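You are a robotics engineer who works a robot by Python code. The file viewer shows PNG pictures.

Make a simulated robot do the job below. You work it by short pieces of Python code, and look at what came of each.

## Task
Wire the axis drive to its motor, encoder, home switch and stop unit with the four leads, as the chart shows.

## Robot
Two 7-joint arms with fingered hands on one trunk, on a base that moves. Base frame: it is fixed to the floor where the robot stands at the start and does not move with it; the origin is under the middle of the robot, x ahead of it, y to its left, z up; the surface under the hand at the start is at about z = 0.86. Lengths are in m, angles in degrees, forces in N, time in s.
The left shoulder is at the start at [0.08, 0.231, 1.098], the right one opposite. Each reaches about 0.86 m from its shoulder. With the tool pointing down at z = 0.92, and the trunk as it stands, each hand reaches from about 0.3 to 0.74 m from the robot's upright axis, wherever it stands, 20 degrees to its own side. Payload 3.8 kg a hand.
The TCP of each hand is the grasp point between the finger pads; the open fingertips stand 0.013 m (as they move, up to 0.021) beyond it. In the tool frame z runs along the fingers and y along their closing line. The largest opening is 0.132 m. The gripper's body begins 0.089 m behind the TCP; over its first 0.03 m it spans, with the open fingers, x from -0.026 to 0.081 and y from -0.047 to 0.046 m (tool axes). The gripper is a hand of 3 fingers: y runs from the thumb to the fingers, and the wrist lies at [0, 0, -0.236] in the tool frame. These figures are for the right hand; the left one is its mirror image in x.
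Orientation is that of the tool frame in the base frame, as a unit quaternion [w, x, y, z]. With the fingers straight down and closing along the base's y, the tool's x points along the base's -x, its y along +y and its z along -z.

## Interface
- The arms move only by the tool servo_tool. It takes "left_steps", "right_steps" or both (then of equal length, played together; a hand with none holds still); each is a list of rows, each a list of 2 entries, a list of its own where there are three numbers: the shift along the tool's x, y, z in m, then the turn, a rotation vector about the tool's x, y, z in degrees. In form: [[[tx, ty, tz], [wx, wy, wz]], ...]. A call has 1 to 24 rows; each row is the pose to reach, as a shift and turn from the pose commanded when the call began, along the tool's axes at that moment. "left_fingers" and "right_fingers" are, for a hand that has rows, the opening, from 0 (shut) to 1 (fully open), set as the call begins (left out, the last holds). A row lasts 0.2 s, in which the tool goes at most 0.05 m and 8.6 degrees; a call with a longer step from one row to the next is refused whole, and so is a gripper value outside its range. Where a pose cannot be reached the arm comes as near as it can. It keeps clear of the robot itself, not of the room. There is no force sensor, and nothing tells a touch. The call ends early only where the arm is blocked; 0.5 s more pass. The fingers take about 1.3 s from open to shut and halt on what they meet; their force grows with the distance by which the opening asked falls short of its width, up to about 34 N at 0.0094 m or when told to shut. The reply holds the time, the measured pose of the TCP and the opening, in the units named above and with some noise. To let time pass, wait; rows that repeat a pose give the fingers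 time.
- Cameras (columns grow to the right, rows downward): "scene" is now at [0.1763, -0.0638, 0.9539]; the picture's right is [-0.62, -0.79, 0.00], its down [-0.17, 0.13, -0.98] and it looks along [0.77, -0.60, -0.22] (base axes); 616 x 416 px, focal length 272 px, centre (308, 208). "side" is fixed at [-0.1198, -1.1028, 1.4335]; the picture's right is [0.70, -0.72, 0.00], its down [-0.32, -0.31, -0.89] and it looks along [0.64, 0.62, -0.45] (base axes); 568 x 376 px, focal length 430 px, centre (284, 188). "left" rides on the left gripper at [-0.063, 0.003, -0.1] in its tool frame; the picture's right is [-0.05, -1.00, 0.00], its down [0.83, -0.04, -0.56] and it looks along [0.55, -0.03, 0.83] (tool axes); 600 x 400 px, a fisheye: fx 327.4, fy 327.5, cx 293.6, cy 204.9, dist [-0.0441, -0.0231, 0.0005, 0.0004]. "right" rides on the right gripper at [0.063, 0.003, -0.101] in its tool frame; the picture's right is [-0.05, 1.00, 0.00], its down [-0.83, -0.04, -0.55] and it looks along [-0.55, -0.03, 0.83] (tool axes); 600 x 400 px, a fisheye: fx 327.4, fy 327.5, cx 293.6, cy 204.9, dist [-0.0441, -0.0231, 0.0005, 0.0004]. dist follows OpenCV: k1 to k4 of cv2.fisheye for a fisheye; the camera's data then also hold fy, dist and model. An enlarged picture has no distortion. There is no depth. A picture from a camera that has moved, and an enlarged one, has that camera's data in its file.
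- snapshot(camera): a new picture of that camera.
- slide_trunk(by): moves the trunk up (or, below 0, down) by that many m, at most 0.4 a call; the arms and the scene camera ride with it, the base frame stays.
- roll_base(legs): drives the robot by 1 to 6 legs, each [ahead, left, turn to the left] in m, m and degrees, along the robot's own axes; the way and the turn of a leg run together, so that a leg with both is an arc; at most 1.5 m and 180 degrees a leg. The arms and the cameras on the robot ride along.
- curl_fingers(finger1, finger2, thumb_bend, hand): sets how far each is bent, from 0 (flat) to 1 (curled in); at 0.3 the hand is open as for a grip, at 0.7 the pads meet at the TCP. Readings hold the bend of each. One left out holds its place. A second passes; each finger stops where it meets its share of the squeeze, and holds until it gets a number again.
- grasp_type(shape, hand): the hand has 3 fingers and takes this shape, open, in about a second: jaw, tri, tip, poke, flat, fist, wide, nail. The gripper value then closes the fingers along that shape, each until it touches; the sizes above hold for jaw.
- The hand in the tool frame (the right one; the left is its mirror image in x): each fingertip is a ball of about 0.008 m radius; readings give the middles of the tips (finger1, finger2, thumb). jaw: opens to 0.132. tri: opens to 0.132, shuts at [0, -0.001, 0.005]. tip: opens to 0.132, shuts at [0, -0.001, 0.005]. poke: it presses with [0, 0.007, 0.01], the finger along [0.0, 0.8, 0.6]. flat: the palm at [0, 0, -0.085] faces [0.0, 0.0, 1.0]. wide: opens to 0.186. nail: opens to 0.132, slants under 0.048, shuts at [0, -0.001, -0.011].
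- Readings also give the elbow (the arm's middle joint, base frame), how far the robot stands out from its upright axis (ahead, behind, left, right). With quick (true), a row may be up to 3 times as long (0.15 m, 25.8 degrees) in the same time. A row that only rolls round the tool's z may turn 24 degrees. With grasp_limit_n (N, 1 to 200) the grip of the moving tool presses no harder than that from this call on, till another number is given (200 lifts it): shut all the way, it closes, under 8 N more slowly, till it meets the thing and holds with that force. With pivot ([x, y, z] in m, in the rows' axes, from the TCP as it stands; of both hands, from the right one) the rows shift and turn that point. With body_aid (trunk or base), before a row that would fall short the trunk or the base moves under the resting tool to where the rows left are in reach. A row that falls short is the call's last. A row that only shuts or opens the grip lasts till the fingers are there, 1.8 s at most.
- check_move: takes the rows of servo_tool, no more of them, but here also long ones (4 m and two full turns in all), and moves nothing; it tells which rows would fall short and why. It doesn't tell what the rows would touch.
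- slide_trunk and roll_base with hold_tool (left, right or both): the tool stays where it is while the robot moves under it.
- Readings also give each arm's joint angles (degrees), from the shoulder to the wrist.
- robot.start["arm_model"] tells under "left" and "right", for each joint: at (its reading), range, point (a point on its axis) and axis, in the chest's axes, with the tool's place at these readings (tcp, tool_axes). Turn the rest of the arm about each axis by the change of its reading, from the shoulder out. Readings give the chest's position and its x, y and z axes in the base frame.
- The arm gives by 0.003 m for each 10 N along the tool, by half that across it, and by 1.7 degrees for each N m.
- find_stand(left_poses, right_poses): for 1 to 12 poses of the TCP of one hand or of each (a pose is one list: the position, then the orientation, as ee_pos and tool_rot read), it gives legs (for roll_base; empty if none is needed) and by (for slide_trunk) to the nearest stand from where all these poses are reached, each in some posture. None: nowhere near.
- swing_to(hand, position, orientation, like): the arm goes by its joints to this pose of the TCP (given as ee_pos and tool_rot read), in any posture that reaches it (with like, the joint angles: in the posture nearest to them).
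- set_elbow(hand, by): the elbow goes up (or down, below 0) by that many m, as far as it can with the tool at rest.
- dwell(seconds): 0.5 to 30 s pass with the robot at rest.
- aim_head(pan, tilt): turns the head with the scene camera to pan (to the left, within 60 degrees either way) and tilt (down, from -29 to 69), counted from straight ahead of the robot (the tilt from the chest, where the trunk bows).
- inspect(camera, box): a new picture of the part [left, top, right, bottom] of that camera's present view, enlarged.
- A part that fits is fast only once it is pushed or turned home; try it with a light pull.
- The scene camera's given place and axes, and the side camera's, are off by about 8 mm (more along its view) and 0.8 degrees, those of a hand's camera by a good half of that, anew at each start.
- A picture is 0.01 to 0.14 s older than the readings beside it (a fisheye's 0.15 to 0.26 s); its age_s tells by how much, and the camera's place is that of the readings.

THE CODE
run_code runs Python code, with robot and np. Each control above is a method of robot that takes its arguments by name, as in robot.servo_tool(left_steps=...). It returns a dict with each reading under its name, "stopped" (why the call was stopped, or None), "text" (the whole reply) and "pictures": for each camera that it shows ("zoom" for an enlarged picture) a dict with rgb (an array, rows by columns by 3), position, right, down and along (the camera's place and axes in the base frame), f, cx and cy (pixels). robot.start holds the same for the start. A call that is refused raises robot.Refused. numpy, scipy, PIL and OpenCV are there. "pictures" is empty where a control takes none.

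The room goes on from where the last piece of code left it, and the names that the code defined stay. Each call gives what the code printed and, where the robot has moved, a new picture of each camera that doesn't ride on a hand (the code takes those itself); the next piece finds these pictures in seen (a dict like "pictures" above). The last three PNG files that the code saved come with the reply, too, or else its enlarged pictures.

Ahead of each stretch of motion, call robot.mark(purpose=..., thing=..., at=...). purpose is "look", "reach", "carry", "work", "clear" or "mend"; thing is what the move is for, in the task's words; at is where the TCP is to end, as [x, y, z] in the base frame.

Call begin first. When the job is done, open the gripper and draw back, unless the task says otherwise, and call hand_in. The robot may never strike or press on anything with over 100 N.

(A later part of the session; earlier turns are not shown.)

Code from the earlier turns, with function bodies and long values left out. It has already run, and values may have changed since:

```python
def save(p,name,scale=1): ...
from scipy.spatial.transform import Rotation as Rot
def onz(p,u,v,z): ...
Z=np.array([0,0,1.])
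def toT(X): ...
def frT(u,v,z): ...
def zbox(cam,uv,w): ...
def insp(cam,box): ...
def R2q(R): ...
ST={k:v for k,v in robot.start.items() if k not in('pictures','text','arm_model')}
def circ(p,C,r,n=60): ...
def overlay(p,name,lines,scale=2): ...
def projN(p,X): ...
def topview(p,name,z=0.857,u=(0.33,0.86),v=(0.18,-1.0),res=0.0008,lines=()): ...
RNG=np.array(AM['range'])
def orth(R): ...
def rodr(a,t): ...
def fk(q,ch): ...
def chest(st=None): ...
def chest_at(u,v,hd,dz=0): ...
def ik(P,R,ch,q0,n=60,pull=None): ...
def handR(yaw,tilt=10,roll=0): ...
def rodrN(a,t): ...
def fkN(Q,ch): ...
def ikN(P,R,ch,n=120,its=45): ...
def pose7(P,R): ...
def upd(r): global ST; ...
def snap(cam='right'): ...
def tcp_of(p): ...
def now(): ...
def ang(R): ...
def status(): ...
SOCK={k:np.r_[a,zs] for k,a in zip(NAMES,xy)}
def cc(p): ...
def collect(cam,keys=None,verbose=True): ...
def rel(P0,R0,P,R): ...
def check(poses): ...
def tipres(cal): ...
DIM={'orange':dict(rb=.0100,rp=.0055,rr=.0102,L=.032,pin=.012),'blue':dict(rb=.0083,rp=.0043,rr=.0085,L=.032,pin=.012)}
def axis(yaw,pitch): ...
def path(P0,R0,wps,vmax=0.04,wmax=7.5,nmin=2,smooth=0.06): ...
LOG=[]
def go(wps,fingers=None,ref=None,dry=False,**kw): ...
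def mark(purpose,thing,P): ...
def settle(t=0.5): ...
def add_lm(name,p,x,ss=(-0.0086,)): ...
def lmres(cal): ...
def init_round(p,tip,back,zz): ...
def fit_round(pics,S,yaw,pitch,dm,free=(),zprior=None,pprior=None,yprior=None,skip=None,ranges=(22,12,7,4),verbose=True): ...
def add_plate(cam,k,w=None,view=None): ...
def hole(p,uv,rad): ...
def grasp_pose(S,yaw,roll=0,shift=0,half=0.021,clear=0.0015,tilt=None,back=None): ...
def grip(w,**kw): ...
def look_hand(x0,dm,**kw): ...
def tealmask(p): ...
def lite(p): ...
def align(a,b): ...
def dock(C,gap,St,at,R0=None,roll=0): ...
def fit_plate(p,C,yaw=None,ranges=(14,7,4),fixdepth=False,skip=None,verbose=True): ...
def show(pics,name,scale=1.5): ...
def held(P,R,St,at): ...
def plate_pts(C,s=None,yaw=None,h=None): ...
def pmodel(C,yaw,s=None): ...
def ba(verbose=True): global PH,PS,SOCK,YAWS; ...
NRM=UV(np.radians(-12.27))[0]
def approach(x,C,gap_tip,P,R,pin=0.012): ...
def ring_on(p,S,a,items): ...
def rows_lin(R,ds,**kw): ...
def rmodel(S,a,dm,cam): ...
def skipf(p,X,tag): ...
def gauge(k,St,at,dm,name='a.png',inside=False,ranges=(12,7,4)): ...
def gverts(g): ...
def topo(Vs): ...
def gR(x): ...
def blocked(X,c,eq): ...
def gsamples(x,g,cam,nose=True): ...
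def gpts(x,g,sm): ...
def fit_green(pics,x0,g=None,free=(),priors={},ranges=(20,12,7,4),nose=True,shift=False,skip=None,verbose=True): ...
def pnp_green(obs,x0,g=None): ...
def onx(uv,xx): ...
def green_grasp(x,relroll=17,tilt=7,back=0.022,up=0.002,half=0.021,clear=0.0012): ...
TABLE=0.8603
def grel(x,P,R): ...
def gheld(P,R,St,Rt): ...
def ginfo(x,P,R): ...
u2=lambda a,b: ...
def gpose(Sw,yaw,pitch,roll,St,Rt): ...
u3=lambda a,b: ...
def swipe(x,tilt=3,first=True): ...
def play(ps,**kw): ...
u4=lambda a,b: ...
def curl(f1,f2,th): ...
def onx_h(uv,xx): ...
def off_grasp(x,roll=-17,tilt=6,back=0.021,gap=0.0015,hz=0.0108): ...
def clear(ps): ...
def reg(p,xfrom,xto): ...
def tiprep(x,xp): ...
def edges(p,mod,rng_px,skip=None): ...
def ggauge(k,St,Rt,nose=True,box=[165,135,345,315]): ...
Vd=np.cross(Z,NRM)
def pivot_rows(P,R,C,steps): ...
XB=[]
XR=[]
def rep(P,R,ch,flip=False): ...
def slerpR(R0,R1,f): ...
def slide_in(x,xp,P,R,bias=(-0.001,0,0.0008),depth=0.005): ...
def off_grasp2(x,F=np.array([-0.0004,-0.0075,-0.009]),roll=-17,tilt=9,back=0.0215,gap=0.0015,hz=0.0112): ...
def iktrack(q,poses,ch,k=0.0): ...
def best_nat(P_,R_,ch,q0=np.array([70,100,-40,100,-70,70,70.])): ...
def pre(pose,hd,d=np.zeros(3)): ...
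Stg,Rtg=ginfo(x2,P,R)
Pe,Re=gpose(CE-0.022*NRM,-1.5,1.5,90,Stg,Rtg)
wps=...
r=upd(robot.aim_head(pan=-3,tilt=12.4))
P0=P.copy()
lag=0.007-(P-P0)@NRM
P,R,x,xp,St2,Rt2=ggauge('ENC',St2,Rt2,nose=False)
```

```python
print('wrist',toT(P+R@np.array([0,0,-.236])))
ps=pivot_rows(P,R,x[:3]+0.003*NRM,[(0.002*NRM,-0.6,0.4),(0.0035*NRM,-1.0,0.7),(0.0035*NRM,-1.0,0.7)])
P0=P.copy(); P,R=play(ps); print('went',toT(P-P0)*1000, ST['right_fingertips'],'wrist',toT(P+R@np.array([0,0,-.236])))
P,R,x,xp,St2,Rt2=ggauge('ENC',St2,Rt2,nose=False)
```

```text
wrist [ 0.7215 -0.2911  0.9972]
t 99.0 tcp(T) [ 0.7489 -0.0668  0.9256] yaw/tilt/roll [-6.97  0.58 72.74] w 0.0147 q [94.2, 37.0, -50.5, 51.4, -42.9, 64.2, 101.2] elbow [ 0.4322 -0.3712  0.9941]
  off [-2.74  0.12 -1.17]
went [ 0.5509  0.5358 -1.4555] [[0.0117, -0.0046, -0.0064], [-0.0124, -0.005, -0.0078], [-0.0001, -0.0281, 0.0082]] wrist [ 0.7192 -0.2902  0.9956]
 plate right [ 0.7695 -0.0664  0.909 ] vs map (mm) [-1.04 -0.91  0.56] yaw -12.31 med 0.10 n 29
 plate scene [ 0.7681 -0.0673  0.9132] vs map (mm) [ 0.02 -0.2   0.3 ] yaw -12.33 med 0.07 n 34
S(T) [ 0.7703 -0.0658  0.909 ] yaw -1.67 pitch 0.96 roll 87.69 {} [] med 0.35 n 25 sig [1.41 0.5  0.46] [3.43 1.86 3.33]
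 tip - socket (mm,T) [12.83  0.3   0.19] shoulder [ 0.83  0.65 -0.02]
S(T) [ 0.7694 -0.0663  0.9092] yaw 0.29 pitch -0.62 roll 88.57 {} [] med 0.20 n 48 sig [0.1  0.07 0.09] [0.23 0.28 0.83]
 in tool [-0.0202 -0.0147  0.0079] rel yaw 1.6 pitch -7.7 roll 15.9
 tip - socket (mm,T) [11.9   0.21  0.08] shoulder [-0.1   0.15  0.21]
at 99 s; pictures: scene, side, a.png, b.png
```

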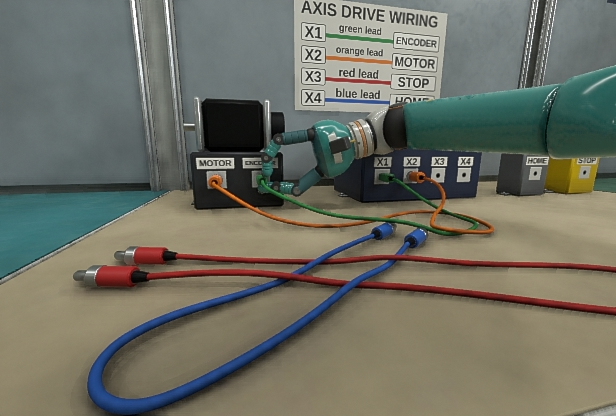

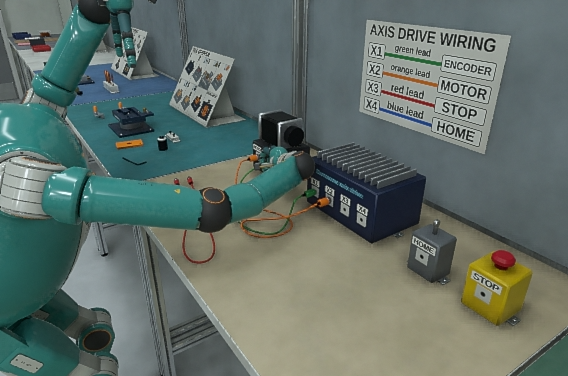

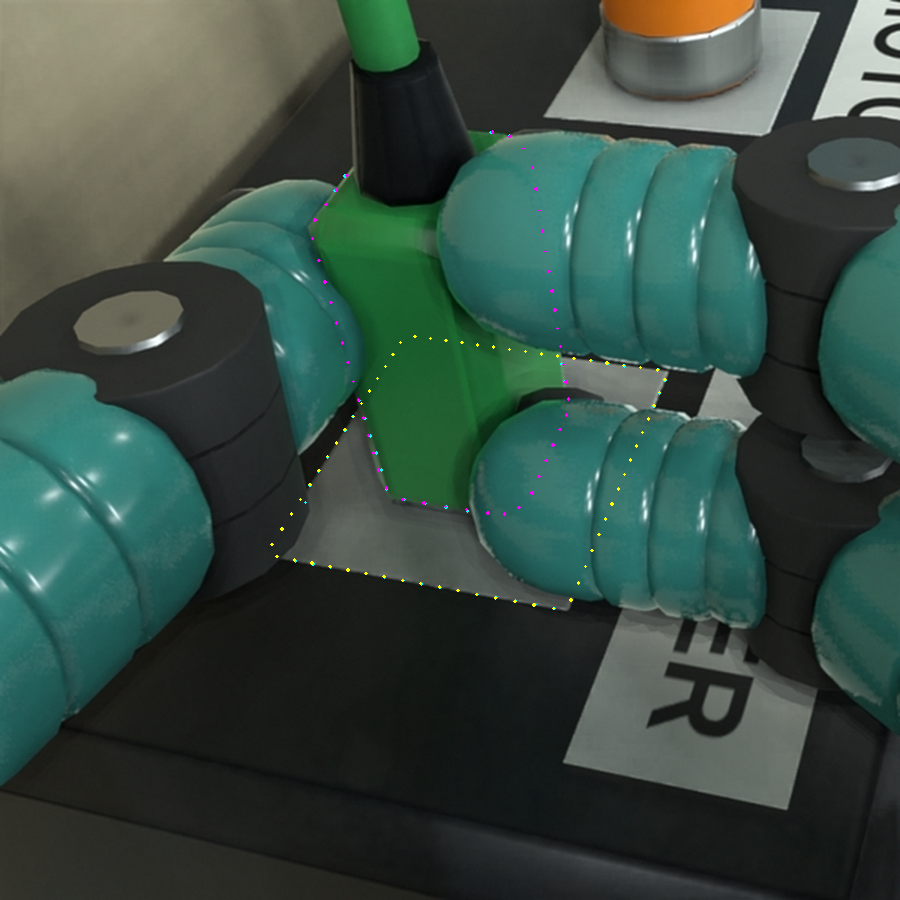

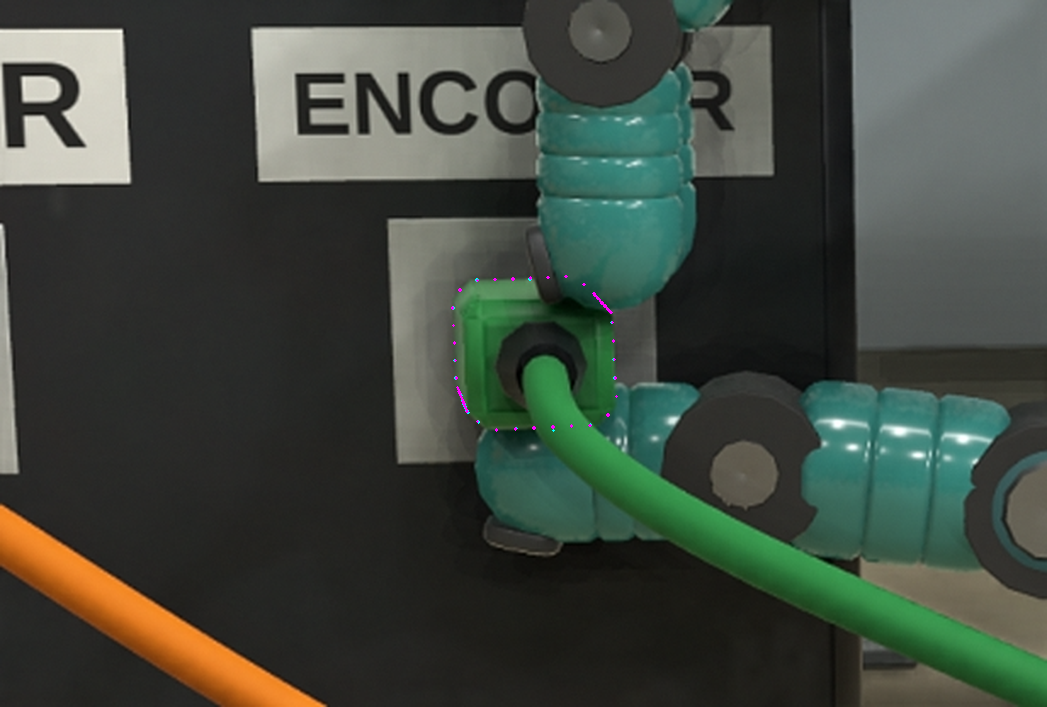

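```python
mark('work','green plug in ENCODER: light pull',P)
rows_lin(R,[-0.006*NRM,-0.0105*NRM,-0.0105*NRM])
P,R,x,xp,St2,Rt2=ggauge('ENC',St2,Rt2,nose=False)
pw=insp('scene',[320,190,520,280]); save(pw,'c.png',1.8)
```

```text
t 99.7 tcp(T) [ 0.7476 -0.0682  0.9266] yaw/tilt/roll [-5.65  2.67 72.85] w 0.0146 q [93.1, 38.5, -50.4, 55.1, -43.2, 61.7, 102.0] elbow [ 0.4289 -0.3815  0.9921]
  asked (mm,T) [-10.5   -0.01  -0.  ] went [-1.29 -1.35  0.99] tips [[0.0117, -0.0046, -0.0064], [-0.0114, -0.0049, -0.0058], [-0.0001, -0.0273, 0.0079]]
 plate right [ 0.7684 -0.0677  0.9105] vs map (mm) [-1.56 -1.17  0.74] yaw -12.31 med 0.13 n 25
 plate scene [ 0.7681 -0.0673  0.9131] vs map (mm) [ 0.02 -0.18  0.25] yaw -12.33 med 0.05 n 35
S(T) [ 0.769  -0.0672  0.9104] yaw -1.13 pitch 1.21 roll 88.51 {} [] med 0.35 n 25 sig [1.19 0.33 0.37] [2.88 1.61 2.8 ]
 tip - socket (mm,T) [12.6   0.31  0.12] shoulder [ 0.61  0.54 -0.13]
S(T) [ 0.7683 -0.0676  0.9106] yaw 0.09 pitch 0.27 roll 88.27 {} [] med 0.19 n 49 sig [0.1  0.07 0.09] [0.22 0.28 0.8 ]
 in tool [-0.0201 -0.0145  0.0082] rel yaw 2.0 pitch -8.1 roll 15.6
 tip - socket (mm,T) [11.9   0.15  0.15] shoulder [-0.1   0.13  0.1 ]
at 100 s; pictures: scene, side, a.png, b.png, c.png
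```

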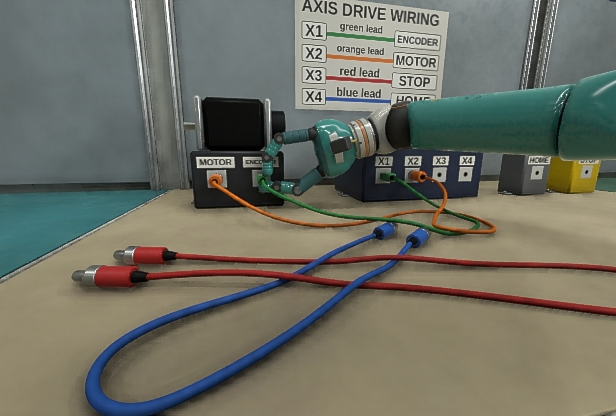

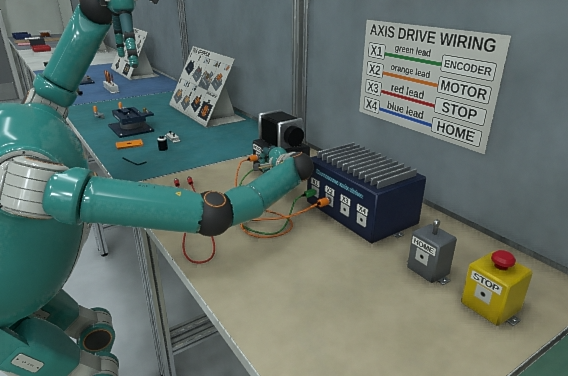

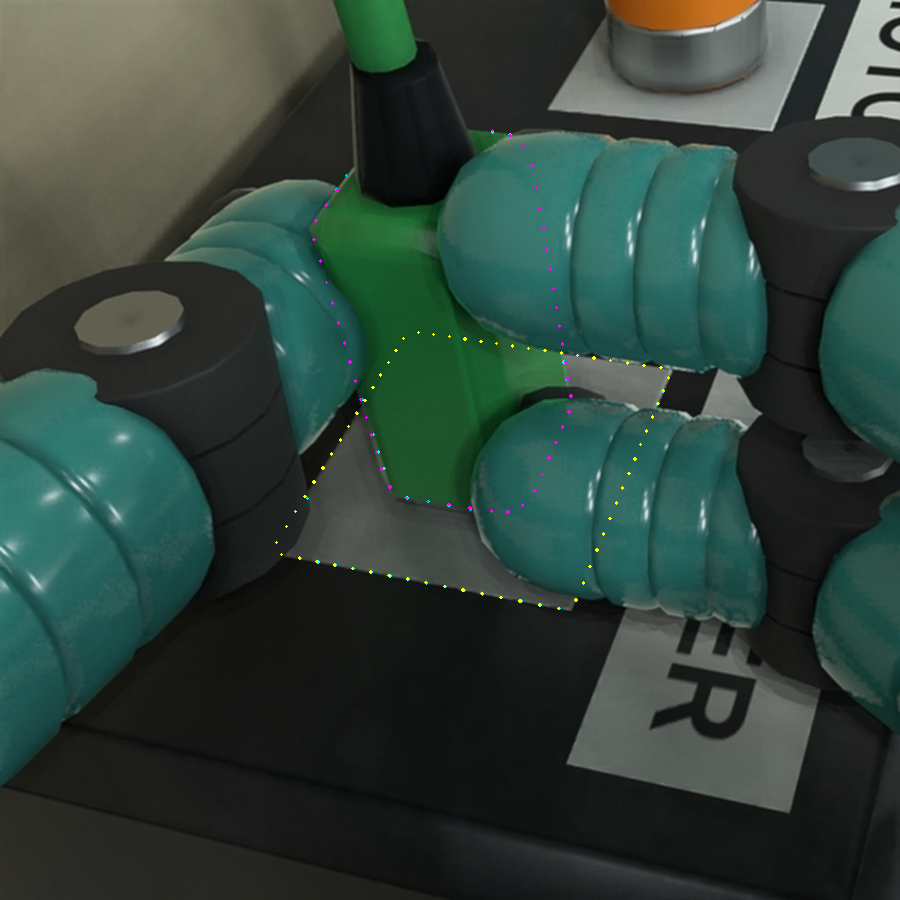

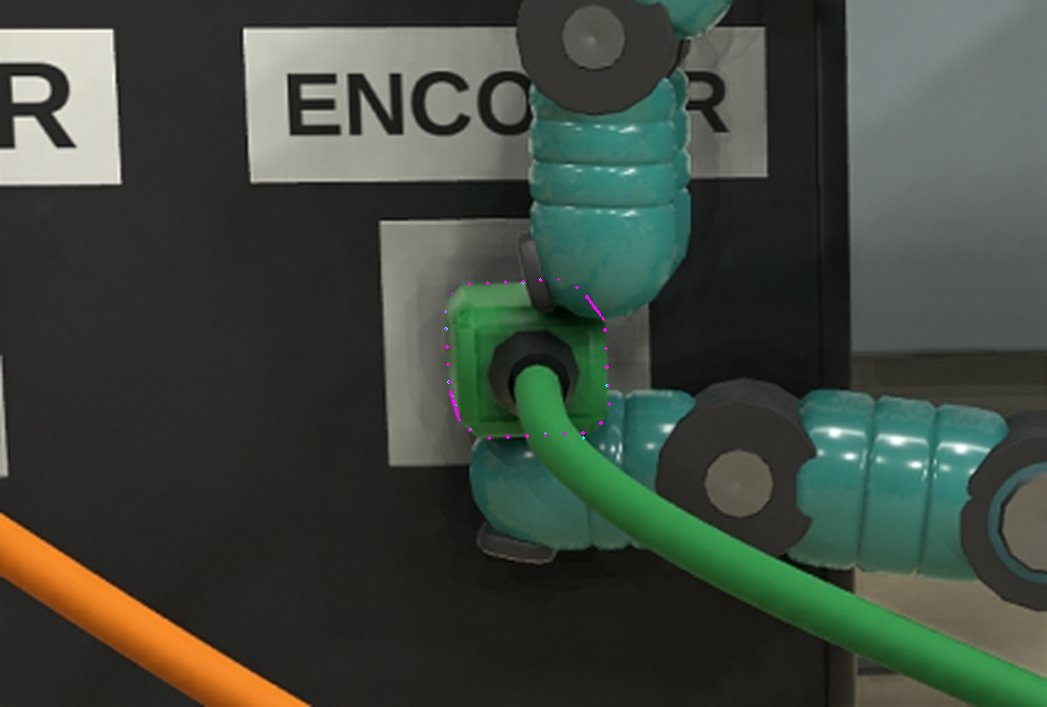

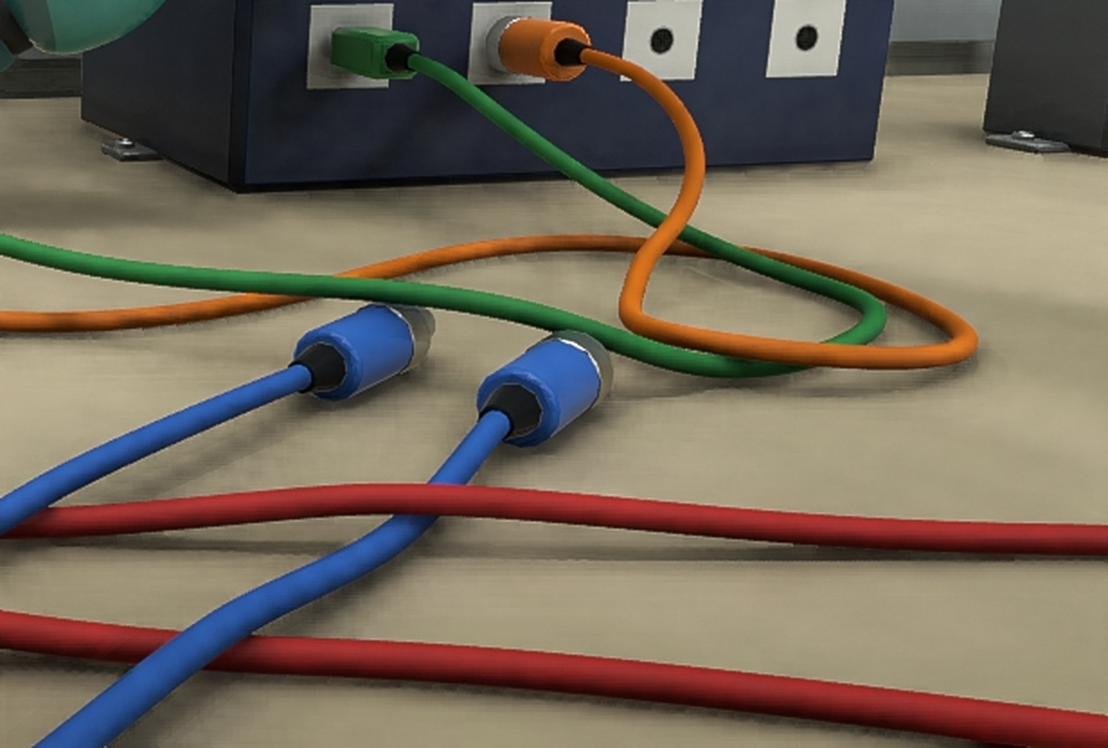

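```python
print(robot.start['arm_model']['left'])
RZ=np.diag([-1.,-1,1]); MY=np.diag([1.,-1,1]); MX=np.diag([-1.,1,1])
def mirror(P_,R_,ch):
    c,A=ch; M=A@MY@A.T; return c+M@(P_-c),M@R_@MX
def nat(P_,R_,ch,hand,seeds=np.array([[70,90,-40,90,-80,90,110.],[70,120,-40,120,-70,60,60],[100,50,-60,60,-90,95,120],[110,110,-80,100,-90,90,150],[40,90,-10,100,-90,100,130],[120,60,-80,70,-90,100,160]])):
    if hand=='left': P_,R_=mirror(P_,R_,ch)
    Q=seeds.copy()
    for it in range(30):
        p,r,pts,axs=fkN(Q,ch); e=np.c_[P_-p,0.2*Rot.from_matrix(R_@r.transpose(0,2,1)).as_rotvec()]
        J=np.concatenate([np.cross(axs,p[:,None]-pts),0.2*axs],2).transpose(0,2,1); Ji=J.transpose(0,2,1)@np.linalg.inv(J@J.transpose(0,2,1)+2e-4*np.eye(6))
        dq=(Ji@e[...,None])[...,0]
        if it<20: dq+=((np.eye(7)-Ji@J)@(-0.15*((Q-RNG.mean(1))/(np.ptp(RNG,axis=1)/2))**7)[...,None])[...,0]
        dq*=np.minimum(1,0.4/(np.abs(dq).max(1)+1e-9))[:,None]; Q=np.clip(Q+np.degrees(dq),RNG[:,0],RNG[:,1])
    p,r,pts,axs=fkN(Q,ch); e=np.linalg.norm(np.c_[P_-p,0.2*Rot.from_matrix(R_@r.transpose(0,2,1)).as_rotvec()],axis=1)
    mg=np.minimum(Q-RNG[:,0],RNG[:,1]-Q); mg[:,3]=np.minimum(mg[:,3],Q[:,3]-35); mg=mg.min(1); mg[(e>1e-3)|(Q[:,5]<0)|(Q[:,6]<-30)]=-99; i=mg.argmax(); return mg[i],Q[i]
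St0=np.array([-0.021,-0.001,0.008]); at0=np.array([-0.99,0,0.139])
POS={'b1':grasp_pose(XB[0][:3],XB[0][3]),'b2':grasp_pose(XB[1][:3],XB[1][3]),'r1':grasp_pose(XR[0][:3],XR[0][3]),'r2':grasp_pose(XR[1][:3],XR[1][3]),'r_':grasp_pose(frT(0.53,-0.15,0.87),np.radians(85))}
for k in('X3','X4','HOME','STOP'): POS[k]=dock(SOCK[k],-0.008,St0,at0)
print(list(POS))
for u,v,hd in [(0.1,0,-22),(0.1,-0.2,0),(0.1,-0.3,0),(0.1,-0.4,0),(0.1,-0.4,-12),(0.1,-0.5,-12),(0.1,-0.5,-22),(0.1,-0.6,-12),(0.1,-0.6,-22),(0.1,-0.5,-35),(0.1,-0.6,-35),(0.1,-0.7,-22)]:
    c_=chest_at(u,v,hd)
    print((u,v,hd),'L',[int(nat(p,r@RZ,c_,'left')[0]) for p,r in POS.values()],'R',[int(nat(p,r,c_,'right')[0]) for p,r in POS.values()])
```

```text
{'at': [169.35, 34.81, -73.26, 69.18, -39.97, 115.16, -2.81], 'range': [[-66.0, 170.0], [-23.0, 147.0], [-147.0, 147.0], [2.0, 144.0], [-164.0, 164.0], [-115.0, 115.0], [-172.0, 172.0]], 'point': [[0.02, 0.1739, 0.0], [0.0238, 0.231, 0.0386], [0.0408, 0.2322, 0.1338], [0.0738, 0.2062, 0.3575], [0.0666, 0.1307, 0.4223], [0.0359, -0.0522, 0.5032], [0.0606, -0.0522, 0.4541]], 'axis': [[0.0, -0.9553, -0.2955], [-0.9828, -0.0546, 0.1766], [-0.1762, -0.0125, -0.9843], [0.9572, -0.2353, -0.1684], [0.1519, 0.904, -0.3998], [0.8918, 0.049, 0.4497], [-0.4503, 0.0002, 0.8929]], 'slides': [False, False, False, False, False, False, False], 'tcp': [0.1423, -0.0523, 0.2921], 'tool_axes': [[-0.8929, -0.0001, -0.4503], [0.0, 1.0, -0.0002], [0.4503, -0.0002, -0.8929]]}
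['b1', 'b2', 'r1', 'r2', 'r_', 'X3', 'X4', 'HOME', 'STOP']
(0.1, 0, -22) L [34, 34, -99, -99, -99, -99, -99, -99, -99] R [-99, -99, 35, 36, 28, 6, -13, -99, -99]
(0.1, -0.2, 0) L [35, 35, -99, -99, -99, -99, -99, -99, -99] R [-99, -99, 34, 34, 22, 31, 31, 33, -11]
(0.1, -0.3, 0) L [36, 34, -99, -99, -99, -99, -99, -99, -99] R [-99, -99, 9, 14, 36, 26, 30, 33, 26]
(0.1, -0.4, 0) L [36, 29, -99, -99, -99, -99, -99, -99, -99] R [-99, -99, -99, -99, 34, 21, 23, 31, 33]
(0.1, -0.4, -12) L [25, 18, -99, -99, -99, 12, -10, -99, -99] R [-99, -99, -99, -99, 31, 17, 27, 30, 28]
(0.1, -0.5, -12) L [28, 21, -99, -99, -99, 28, 20, -99, -99] R [-99, -99, -99, -99, -99, -99, 8, 29, 30]
(0.1, -0.5, -22) L [24, 17, 8, 5, -99, 26, 23, -10, -99] R [-99, -99, -99, -99, -99, -99, -99, 15, 18]
(0.1, -0.6, -12) L [37, 30, 12, 15, -99, 29, 29, 0, -99] R [-99, -99, -99, -99, -99, -99, -99, 24, 29]
(0.1, -0.6, -22) L [25, 24, 20, 17, -99, 30, 29, 22, -99] R [-99, -99, -99, -99, -99, -99, -99, -1, 18]
(0.1, -0.5, -35) L [18, 10, 2, 1, -99, 21, 16, 15, -99] R [-99, -99, -99, -99, -99, -99, -99, -99, -99]
(0.1, -0.6, -35) L [21, 20, 16, 16, -99, 32, 25, 13, 15] R [-99, -99, -99, -99, -99, -99, -99, -99, -99]
(0.1, -0.7, -22) L [23, 22, 19, 24, 3, 31, 31, 24, 16] R [-99, -99, -99, -99, -99, -99, -99, -99, 7]
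at 100 s; pictures: none, as the robot has not moved
```

```python
def flip(P_,R_,ch,seeds=np.array([[70,90,-40,90,100,-90,-70.],[70,120,-40,120,110,-60,-120],[100,50,-60,60,90,-95,-60],[110,110,-80,100,90,-90,-30],[40,90,-10,100,90,-100,30],[120,60,-80,70,90,-100,40]])):
    Q=seeds.copy()
    for it in range(30):
        p,r,pts,axs=fkN(Q,ch); e=np.c_[P_-p,0.2*Rot.from_matrix(R_@r.transpose(0,2,1)).as_rotvec()]
        J=np.concatenate([np.cross(axs,p[:,None]-pts),0.2*axs],2).transpose(0,2,1); Ji=J.transpose(0,2,1)@np.linalg.inv(J@J.transpose(0,2,1)+2e-4*np.eye(6))
        dq=(Ji@e[...,None])[...,0]
        if it<20: dq+=((np.eye(7)-Ji@J)@(-0.15*((Q-RNG.mean(1))/(np.ptp(RNG,axis=1)/2))**7)[...,None])[...,0]
        dq*=np.minimum(1,0.4/(np.abs(dq).max(1)+1e-9))[:,None]; Q=np.clip(Q+np.degrees(dq),RNG[:,0],RNG[:,1])
    p,r,pts,axs=fkN(Q,ch); e=np.linalg.norm(np.c_[P_-p,0.2*Rot.from_matrix(R_@r.transpose(0,2,1)).as_rotvec()],axis=1)
    mg=np.minimum(Q-RNG[:,0],RNG[:,1]-Q); mg[:,3]=np.minimum(mg[:,3],Q[:,3]-35); mg=mg.min(1); mg[(e>1e-3)|(Q[:,5]>0)|(Q[:,0]<20)]=-99; i=mg.argmax(); return mg[i],Q[i]
for u,v,hd in [(0.1,-0.25,0),(0.1,-0.3,0),(0.1,-0.3,-6),(0.1,-0.25,8),(0.1,-0.33,-10)]:
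    c_=chest_at(u,v,hd); print((u,v,hd),[int(flip(p,r,c_)[0]) for p,r in POS.values()])
c_=chest_at(0.1,-0.28,0)
for k,(p,r) in POS.items(): m,q=flip(p,r,c_); print(k,int(m),np.round(q).astype(int).tolist())
# swing: from the drawn-back sideways pose (as it will ride along) to above b2
ch=chest(); P,R=now(); q0=np.array(ST['right_joint angles'])
Pr=frT(0.64,-0.12,1.04); q1=iktrack(q0,path(P,R,[(Pr,R)]),ch)[-1][0]
Ph,Rh=POS['b2'][0]+0.10*Z,POS['b2'][1]; q2=flip(Ph,Rh,c_)[1]; print(np.round(q1),np.round(q2))
Qs=q1+np.linspace(0,1,9)[:,None]*(q2-q1); p,r,pts,axs=fkN(Qs,c_)
for a,b,c2 in zip(p,r,pts):
    d=p[-1]-p[0]; t=np.clip((a-p[0])@d/(d@d),0,1)
    print('tcp',np.round(toT(a),3),'dir',np.round(toT(b[:,2]),2),'off line %.3f'%np.linalg.norm(a-p[0]-t*d),'elbow',np.round(toT(c2[3]),3),'wrist',np.round(toT(c2[5]),3))
```

```text
(0.1, -0.25, 0) [26, 26, 30, 33, 29, 29, 30, 33, 13]
(0.1, -0.3, 0) [26, 26, 9, 14, 35, 28, 29, 32, 26]
(0.1, -0.3, -6) [25, 26, -11, 0, 35, 28, 29, 31, 19]
(0.1, -0.25, 8) [26, 23, 33, 33, 22, 30, 32, 36, 18]
(0.1, -0.33, -10) [25, 25, -99, -99, 34, 28, 28, 30, 20]
b1 26 [125, 39, -85, 97, 97, -89, 61]
b2 26 [125, 43, -85, 107, 97, -88, 67]
r1 18 [125, 6, -76, 54, 93, -83, -78]
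r2 23 [126, 5, -76, 59, 93, -82, -72]
r_ 34 [118, 46, -77, 109, 94, -80, -73]
X3 29 [116, 70, -80, 85, 95, -86, -36]
X4 30 [114, 78, -79, 87, 96, -85, -42]
HOME 32 [108, 94, -80, 79, 100, -82, -67]
STOP 21 [105, 96, -82, 57, 105, -82, -93]
[ 90.  64. -46.  92. -40.  54. 121.] [136.  46. -82. 103. 109. -94.  63.]
tcp [ 0.646 -0.188  1.039] dir [-0.23  0.93 -0.29] off line 0.000 elbow [ 0.522 -0.638  1.041] wrist [ 0.699 -0.407  1.108]
tcp [ 0.652 -0.136  1.13 ] dir [-0.14  0.99  0.02] off line 0.105 elbow [ 0.533 -0.618  1.057] wrist [ 0.685 -0.37   1.125]
tcp [ 0.677 -0.104  1.191] dir [0.04 0.98 0.21] off line 0.176 elbow [ 0.541 -0.598  1.074] wrist [ 0.668 -0.335  1.142]
tcp [ 0.709 -0.08   1.206] dir [0.26 0.94 0.2 ] off line 0.209 elbow [ 0.547 -0.577  1.094] wrist [ 0.647 -0.303  1.158]
tcp [ 0.728 -0.061  1.175] dir [0.44 0.9  0.01] off line 0.204 elbow [ 0.551 -0.557  1.116] wrist [ 0.624 -0.273  1.172]
tcp [ 0.719 -0.057  1.112] dir [ 0.51  0.8  -0.31] off line 0.167 elbow [ 0.551 -0.538  1.139] wrist [ 0.598 -0.246  1.185]
tcp [ 0.677 -0.079  1.041] dir [ 0.45  0.61 -0.66] off line 0.113 elbow [ 0.548 -0.519  1.163] wrist [ 0.572 -0.223  1.196]
tcp [ 0.61  -0.133  0.988] dir [ 0.28  0.29 -0.91] off line 0.069 elbow [ 0.542 -0.501  1.188] wrist [ 0.544 -0.202  1.204]
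tcp [ 0.536 -0.212  0.976] dir [ 0.08 -0.11 -0.99] off line 0.000 elbow [ 0.533 -0.484  1.213] wrist [ 0.517 -0.185  1.21 ]
at 100 s; pictures: none, as the robot has not moved
```

```python
B=np.r_[0.0975,-0.022,0]; HD=-22.3
def pre2(pose,u,v,hd):
    Q=rodr(Z,np.radians(HD-hd)); return B+Q@(pose[0]-frT(u,v,0)),Q@pose[1]
def post2(pose,u,v,hd):
    Q=rodr(Z,np.radians(hd-HD)); return frT(u,v,0)+Q@(pose[0]-B),Q@pose[1]
STAND=(0.10,-0.27,2); c_=chest_at(*STAND)
Ph,Rh=(POS['b1'][0]+POS['b2'][0])/2+0.11*Z,POS['b2'][1]; q2=flip(Ph,Rh,c_)[1]; print('q2',np.round(q2))
for Pr,dy,dr in ((frT(0.60,-0.10,1.05),-15,0),(frT(0.57,-0.10,1.05),-25,0),(frT(0.56,-0.08,1.08),-25,12),(frT(0.58,-0.12,1.08),-35,12),(frT(0.55,-0.10,1.04),-10,0)):
    Rr=rodr(Z,np.radians(dy))@rodr(NRM,np.radians(dr))@R
    q1=iktrack(q0,path(P,R,[(Pr,Rr)]),ch)[-1][0]
    Qs=q1+np.linspace(0,1,13)[:,None]*(q2-q1); p,r,pts,axs=fkN(Qs,c_); d=p[-1]-p[0]; t=np.clip((p-p[0])@d/(d@d),0,1); off=np.linalg.norm(p-p[0]-t[:,None]*d,axis=1)
    pt=np.array([toT(a) for a in p]); i=pt[:,0].argmax()
    print(toT(Pr),dy,dr,'q1',np.round(q1).astype(int).tolist(),'start',np.round(pt[0],3),'off %.3f'%off.max(),'max u at',np.round(pt[i],3),'z',np.round([pt[:,2].min(),pt[:,2].max()],3),'len %.2f'%np.linalg.norm(np.diff(p,axis=0),axis=1).sum())
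```

```text
q2 [136.  48. -82. 101. 109. -95.  61.]
[ 0.6  -0.1   1.05] -15 0 q1 [94, 77, -56, 117, -54, 26, 147] start [ 0.598 -0.157  1.049] off 0.177 max u at [ 0.73  -0.087  1.109] z [0.985 1.18 ] len 0.55
[ 0.57 -0.1   1.05] -25 0 q1 [148, 84, -120, 132, -67, -6, 171] start [ 0.57  -0.169  1.049] off 0.197 max u at [ 0.75  -0.153  1.112] z [0.986 1.159] len 0.53
[ 0.56 -0.08  1.08] -25 12 q1 [127, 86, -98, 136, -47, -13, 148] start [ 0.553 -0.155  1.079] off 0.180 max u at [ 0.733 -0.158  1.065] z [0.984 1.13 ] len 0.46
[ 0.58 -0.12  1.08] -35 12 q1 [140, 88, -114, 138, -38, -21, 141] start [ 0.587 -0.183  1.079] off 0.156 max u at [ 0.744 -0.187  1.078] z [0.984 1.113] len 0.42
[ 0.55 -0.1   1.04] -10 0 q1 [87, 81, -50, 124, -48, 27, 140] start [ 0.552 -0.177  1.039] off 0.201 max u at [ 0.716 -0.093  1.096] z [0.982 1.167] len 0.55
at 100 s; pictures: none, as the robot has not moved
```

```python
P,R=now(); Pr=frT(0.60,-0.10,1.05); Rr=rodr(Z,np.radians(-15))@R
wps=[(P-0.030*Vd-0.010*NRM+0.002*Z,R),(P-0.045*Vd-0.030*NRM+0.05*Z,slerpR(R,Rr,0.1)),(Pr,Rr)]
ps=path(P,R,wps,vmax=0.035,smooth=0.04); txt=robot.check_move(right_steps=[rel(P,R,a,b) for a,b in ps])['text']; print(txt)
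for p,r in ps[:4]: print(np.round(toT(p),3),'thumb',np.round(toT(p+r@np.array([0,-0.032,0.005])),3),'wrist',np.round(toT(p+r@np.array([0,0,-0.236])),3))
assert 'every row' in txt
mark('clear','green plug in ENCODER',Pr)
P,R=grip(0.36)
go(wps,vmax=0.035,smooth=0.04)
mark('reach','blue plug for X4',POS['b1'][0])
r=upd(robot.roll_base(legs=[[-0.01,-0.268,24.3]])); LOG.append(r['text']); print(r['stopped'],r['robot x, y, heading'],toT(np.r_[r['robot x, y, heading'][:2],0])); status()
r=upd(robot.aim_head(pan=-22,tilt=14)); LOG.append(r['text'])
```

```text
every row is in reach
right fingertips at the last pose, as now bent (base frame): [[0.55, -0.225, 1.047], [0.569, -0.239, 1.046], [0.564, -0.227, 1.021]]
[ 0.742 -0.086  0.928] thumb [ 0.741 -0.091  0.896] wrist [ 0.708 -0.309  0.998]
[ 0.73  -0.104  0.946] thumb [ 0.73  -0.108  0.914] wrist [ 0.695 -0.326  1.016]
[ 0.717 -0.112  0.974] thumb [ 0.717 -0.116  0.942] wrist [ 0.678 -0.334  1.043]
[ 0.692 -0.11   0.992] thumb [ 0.692 -0.115  0.96 ] wrist [ 0.642 -0.33   1.062]
t 101.2 tcp(T) [ 0.7464 -0.0692  0.9269] yaw/tilt/roll [-5.55  2.83 72.92] w 0.0478 q [93.0, 38.7, -50.4, 55.4, -43.2, 61.7, 102.1] elbow [ 0.4259 -0.3808  0.9911]
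  tips [[0.0118, 0.0308, 0.0057], [-0.0123, 0.0308, 0.0048], [0.0003, -0.0336, 0.0041]] [0.56, 0.56, 0.55]
t 103.3 tcp(T) [ 0.5996 -0.1003  1.0493] yaw/tilt/roll [-19.95   3.69  73.29] w 0.0471 q [94.4, 77.5, -56.1, 117.7, -53.7, 24.8, 146.1] elbow [ 0.3076 -0.5266  1.0899]
  off target (mm, T) [-0.43 -0.28 -0.74] deg [ 0.21 -0.48 -0.26] tips [[0.0122, 0.0315, 0.006], [-0.0123, 0.0308, 0.0048], [0.0, -0.0332, 0.005]]
None [0.0396, -0.2822, 2.3] [ 0.0988 -0.2673  0.    ]
t 106.5 tcp(T) [ 0.5972 -0.1482  1.0489] yaw/tilt/roll [ 4.82  3.93 73.32] w 0.0471 q [94.2, 77.4, -55.9, 117.6, -53.5, 25.0, 145.8] elbow [ 0.5033 -0.6563  1.0921]
at 108 s; pictures: scene, side
```

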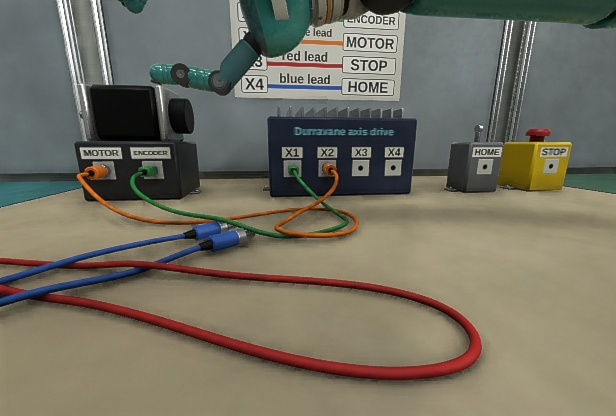

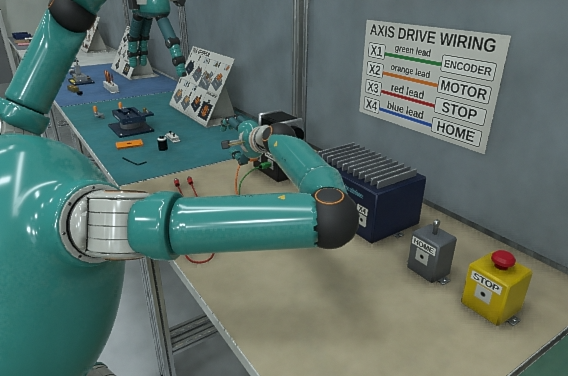

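```python
sc=snap('scene'); pb=insp('scene',[165,195,285,275]); 
for i in range(2):
    XB[i]=fit_round([pb],XB[i][:3],XB[i][3],0,DIM['blue'],zprior=(0.871,0.00005),pprior=(0,0.02),skip=skipf,ranges=(25,14,7,4))
show([pb],'a.png',1.7)
for k in('X3','X4','HOME','STOP'):
    p_=insp('scene',zbox('scene',projN(cc(sc),SOCK[k]),60)); fit_plate(p_,SOCK[k],ranges=(22,10,6,4),fixdepth=True)
save(insp('scene',[440,115,590,205]),'b.png',1.6)
topview(cc(sc),'c.png',z=0.867,u=(0.33,0.80),v=(0.15,-0.70))
```

```text
S(T) [ 0.5805 -0.2081  0.871 ] yaw -53.37 pitch -1.98 {} med 0.57 n 86 sig [0.49 0.09 0.05] [0.47 0.38]
S(T) [ 0.553 -0.229  0.871] yaw -53.27 pitch 0.38 {} med 0.33 n 94 sig [0.22 0.12 0.05] [0.56 0.27]
 plate scene [ 0.768  -0.4107  0.9133] vs map (mm) [-0.07 -0.38  0.39] yaw -11.89 med 0.21 n 64
 plate scene [ 0.768  -0.4705  0.9133] vs map (mm) [-0.11 -0.38  0.43] yaw -11.94 med 0.24 n 64
 plate scene [ 0.768  -0.6497  0.9134] vs map (mm) [-0.16 -0.28  0.56] yaw -11.77 med 0.28 n 64
 plate scene [ 0.7681 -0.789   0.9135] vs map (mm) [-0.16 -0.22  0.66] yaw -11.70 med 0.50 n 64
at 108 s; pictures: a.png, b.png, c.png
```

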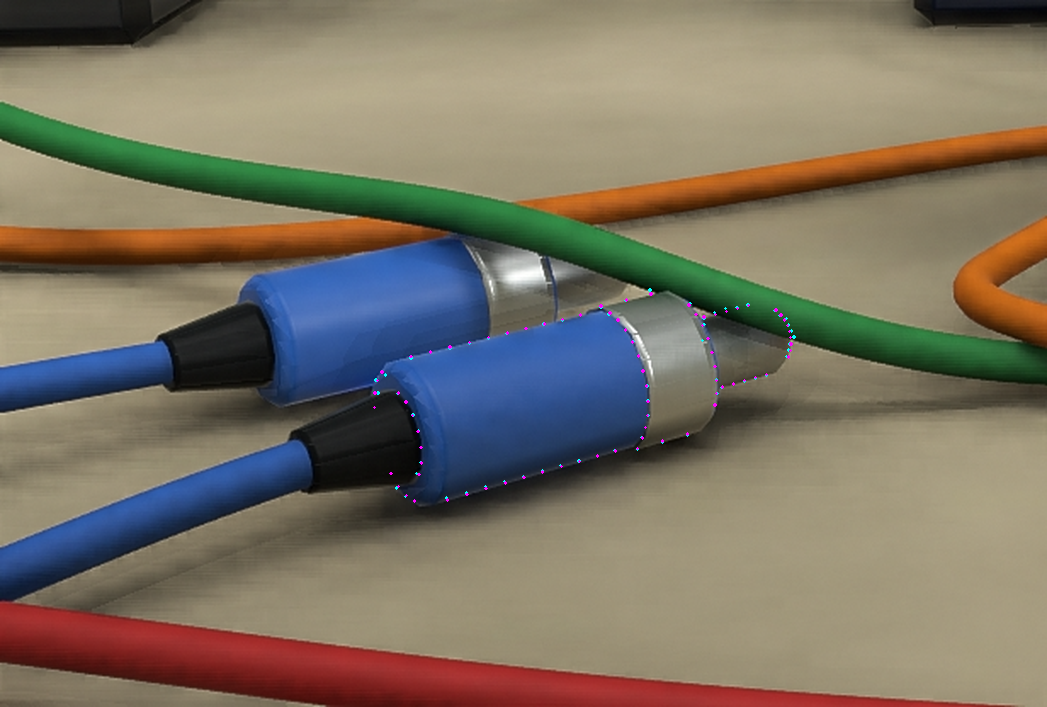

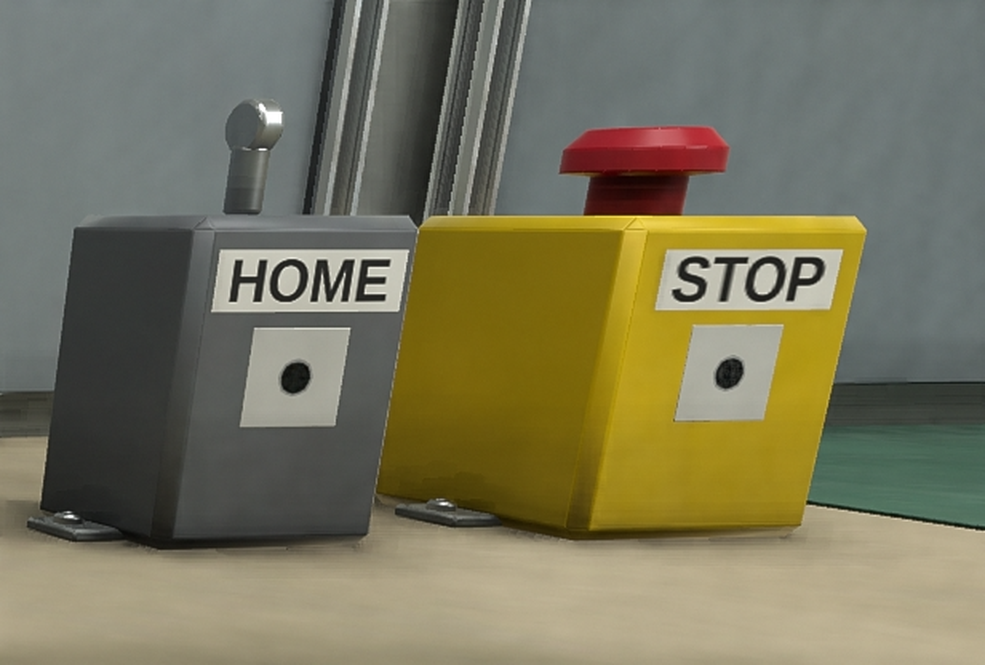

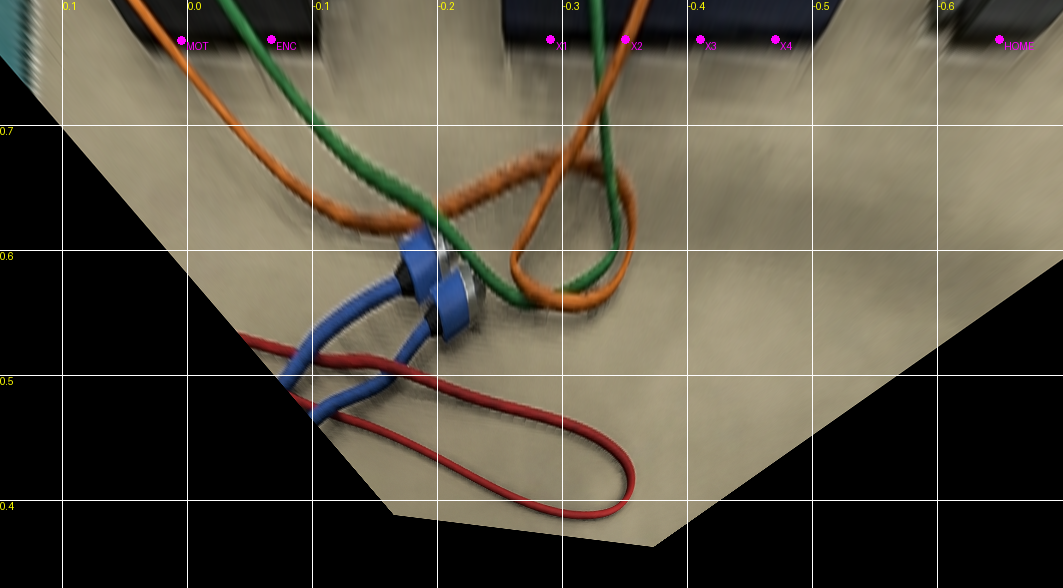

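```python
ch=chest(); q1=np.array(ST['right_joint angles'])
G2=grasp_pose(XB[1][:3],XB[1][3]); G1=grasp_pose(XB[0][:3],XB[0][3])
Ph,Rh=(G1[0]+G2[0])/2+0.085*Z-0.012*axis(XB[1][3],0),G2[1]; m,q2=flip(Ph,Rh,ch); print(m,np.round(q2))
Qs=q1+np.linspace(0,1,11)[:,None]*(q2-q1); p,r,pts,axs=fkN(Qs,ch); d=p[-1]-p[0]; t=np.clip((p-p[0])@d/(d@d),0,1); off=np.linalg.norm(p-p[0]-t[:,None]*d,axis=1)
for a,o,c2 in zip(p,off,pts): print(np.round(toT(a),3),'%.3f'%o,np.round(toT(c2[5]),3))
print(toT(np.array(ST['left_ee_pos'])))
def quat(R_): q=Rot.from_matrix(R_).as_quat(); return [float(q[3]),float(q[0]),float(q[1]),float(q[2])]
assert max(toT(a)[0] for a in p)<0.74 and p[:,2].min()>0.95
try:
    r=upd(robot.swing_to(hand='right',position=[float(a) for a in Ph],orientation=quat(Rh),like=[float(a) for a in q2])); LOG.append(r['text']); print(r['stopped']); P,R=settle()
    pa=insp('right',zbox('right',projN(cc(snap('right')),(XB[0][:3]+XB[1][:3])/2-0.012*axis(XB[0][3],0)),200)); save(pa,'a.png',1.7)
except robot.Refused as e: print('refused',e)
```

```text
21.47583334683145 [133.  48. -83. 104. 107. -94.  62.]
[ 0.597 -0.149  1.049] 0.000 [ 0.6   -0.375  1.117]
[ 0.603 -0.119  1.106] 0.065 [ 0.6   -0.354  1.123]
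[ 0.627 -0.099  1.149] 0.115 [ 0.598 -0.333  1.13 ]
[ 0.66  -0.086  1.167] 0.148 [ 0.595 -0.311  1.138]
[ 0.693 -0.077  1.16 ] 0.163 [ 0.59  -0.289  1.146]
[ 0.714 -0.072  1.129] 0.161 [ 0.583 -0.267  1.155]
[ 0.717 -0.075  1.084] 0.145 [ 0.575 -0.246  1.163]
[ 0.699 -0.087  1.033] 0.120 [ 0.565 -0.224  1.172]
[ 0.66  -0.112  0.99 ] 0.093 [ 0.554 -0.204  1.18 ]
[ 0.606 -0.147  0.964] 0.058 [ 0.541 -0.184  1.188]
[ 0.547 -0.191  0.961] 0.000 [ 0.527 -0.164  1.195]
[ 0.4027 -0.24    1.2712]
None
t 112.6 tcp(T) [ 0.547  -0.1904  0.9608] yaw/tilt/roll [-53.31   7.93   0.16] w 0.0468 q [130.9, 47.2, -79.3, 103.9, 105.2, -95.8, 62.8] elbow [ 0.5457 -0.4628  1.1927]
  tips [[0.0122, 0.0315, 0.006], [-0.0123, 0.0308, 0.0048], [0.0, -0.0332, 0.005]] [0.56, 0.56, 0.56]
at 113 s; pictures: scene, side, a.png
```

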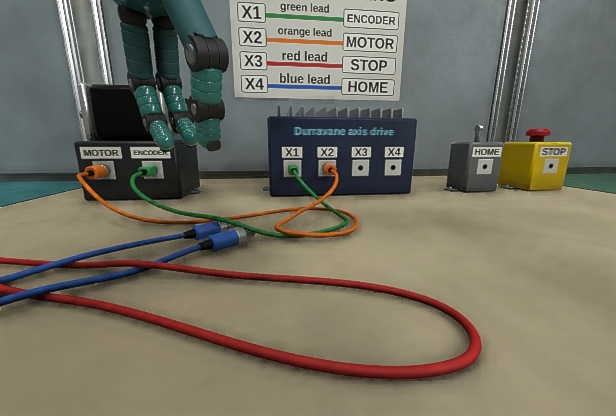

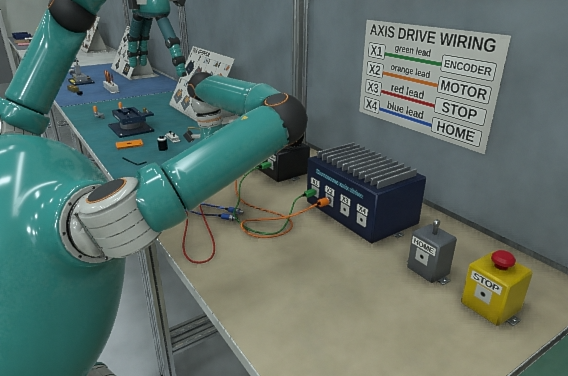

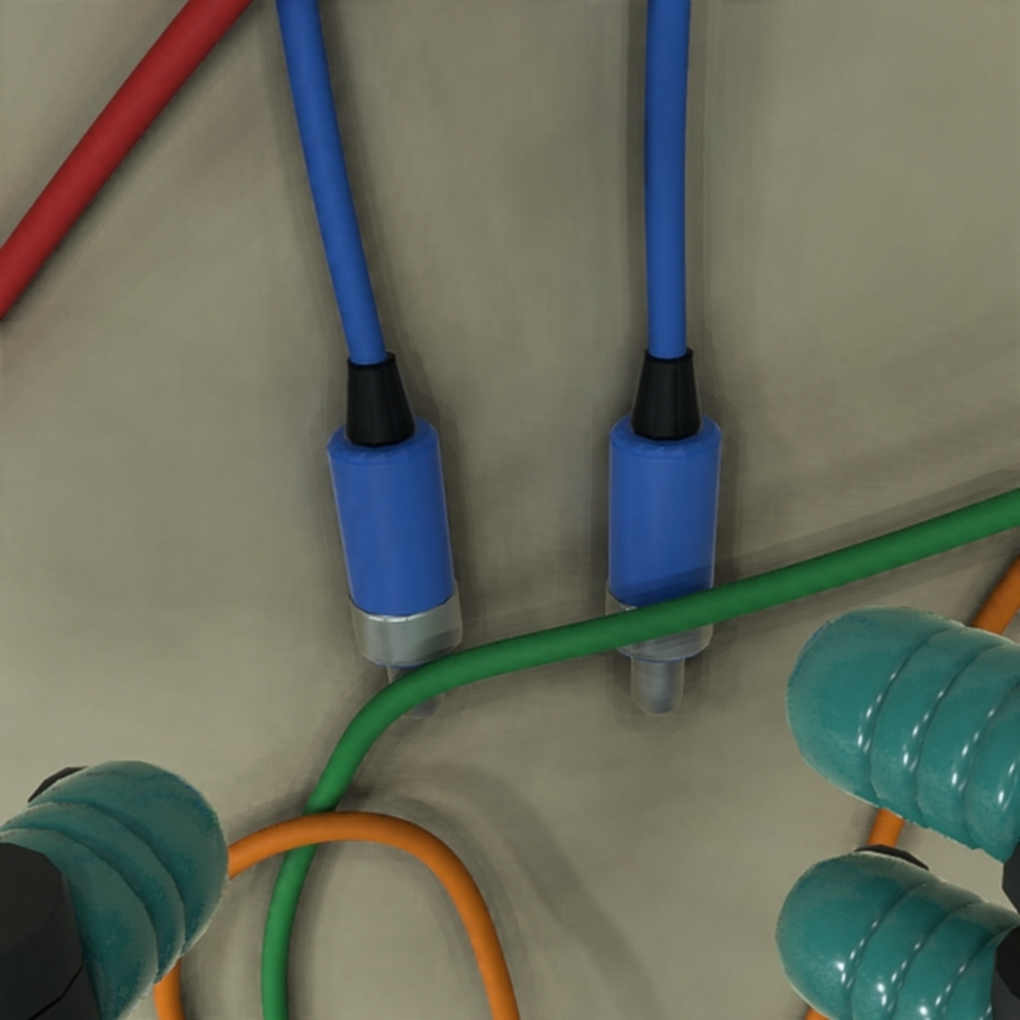

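```python
xs=[]
for i in range(2):
    xs.append(fit_round([pa],XB[i][:3],XB[i][3],0,DIM['blue'],pprior=(0,0.01),skip=skipf,ranges=(20,12,7,4)))
    show([pa],'a.png' if i==0 else 'b.png',1.4)
cam=cc(pa)['position']
for xx in xs: print(toT(cam+(xx[:3]-cam)*(0.870-cam[2])/(xx[2]-cam[2])))
x=xs[1].copy(); x[:3]=cam+(x[:3]-cam)*(0.870-cam[2])/(x[2]-cam[2]); a=axis(x[3],0); l=np.cross(Z,a)
S1=cam+(xs[0][:3]-cam)*(0.870-cam[2])/(xs[0][2]-cam[2])
for nm,X in (('b1 shoulder',S1),('b1 rear',S1-0.032*axis(xs[0][3],0))): print(nm,np.round([(X-x[:3])@a,(X-x[:3])@l],4))
for px,z_ in (((410,690),0.8765),((530,645),0.879),((660,620),0.8805),((800,578),0.882),((900,545),0.883)):
    X=onz(cc(pa),px[0]/1.7,px[1]/1.7,z_); print('cord',np.round([(X-x[:3])@a,(X-x[:3])@l],4))
print(TABLE)
```

```text
S(T) [ 0.5834 -0.2068  0.8694] yaw -54.48 pitch -0.11 {} med 0.35 n 79 sig [0.22 0.35 0.66] [0.2  0.42]
S(T) [ 0.5532 -0.2277  0.8693] yaw -52.55 pitch -0.59 {} med 0.35 n 85 sig [0.12 0.37 0.61] [0.23 0.44]
[ 0.5831 -0.2065  0.87  ]
[ 0.553  -0.2273  0.87  ]
b1 shoulder [0.0018 0.0365]
b1 rear [-0.0302  0.0376]
cord [ 0.0045 -0.0001]
cord [-0.0035  0.0179]
cord [-0.0071  0.0361]
cord [-0.0132  0.0546]
cord [-0.0177  0.0672]
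0.8603
at 113 s; pictures: a.png, b.png
```

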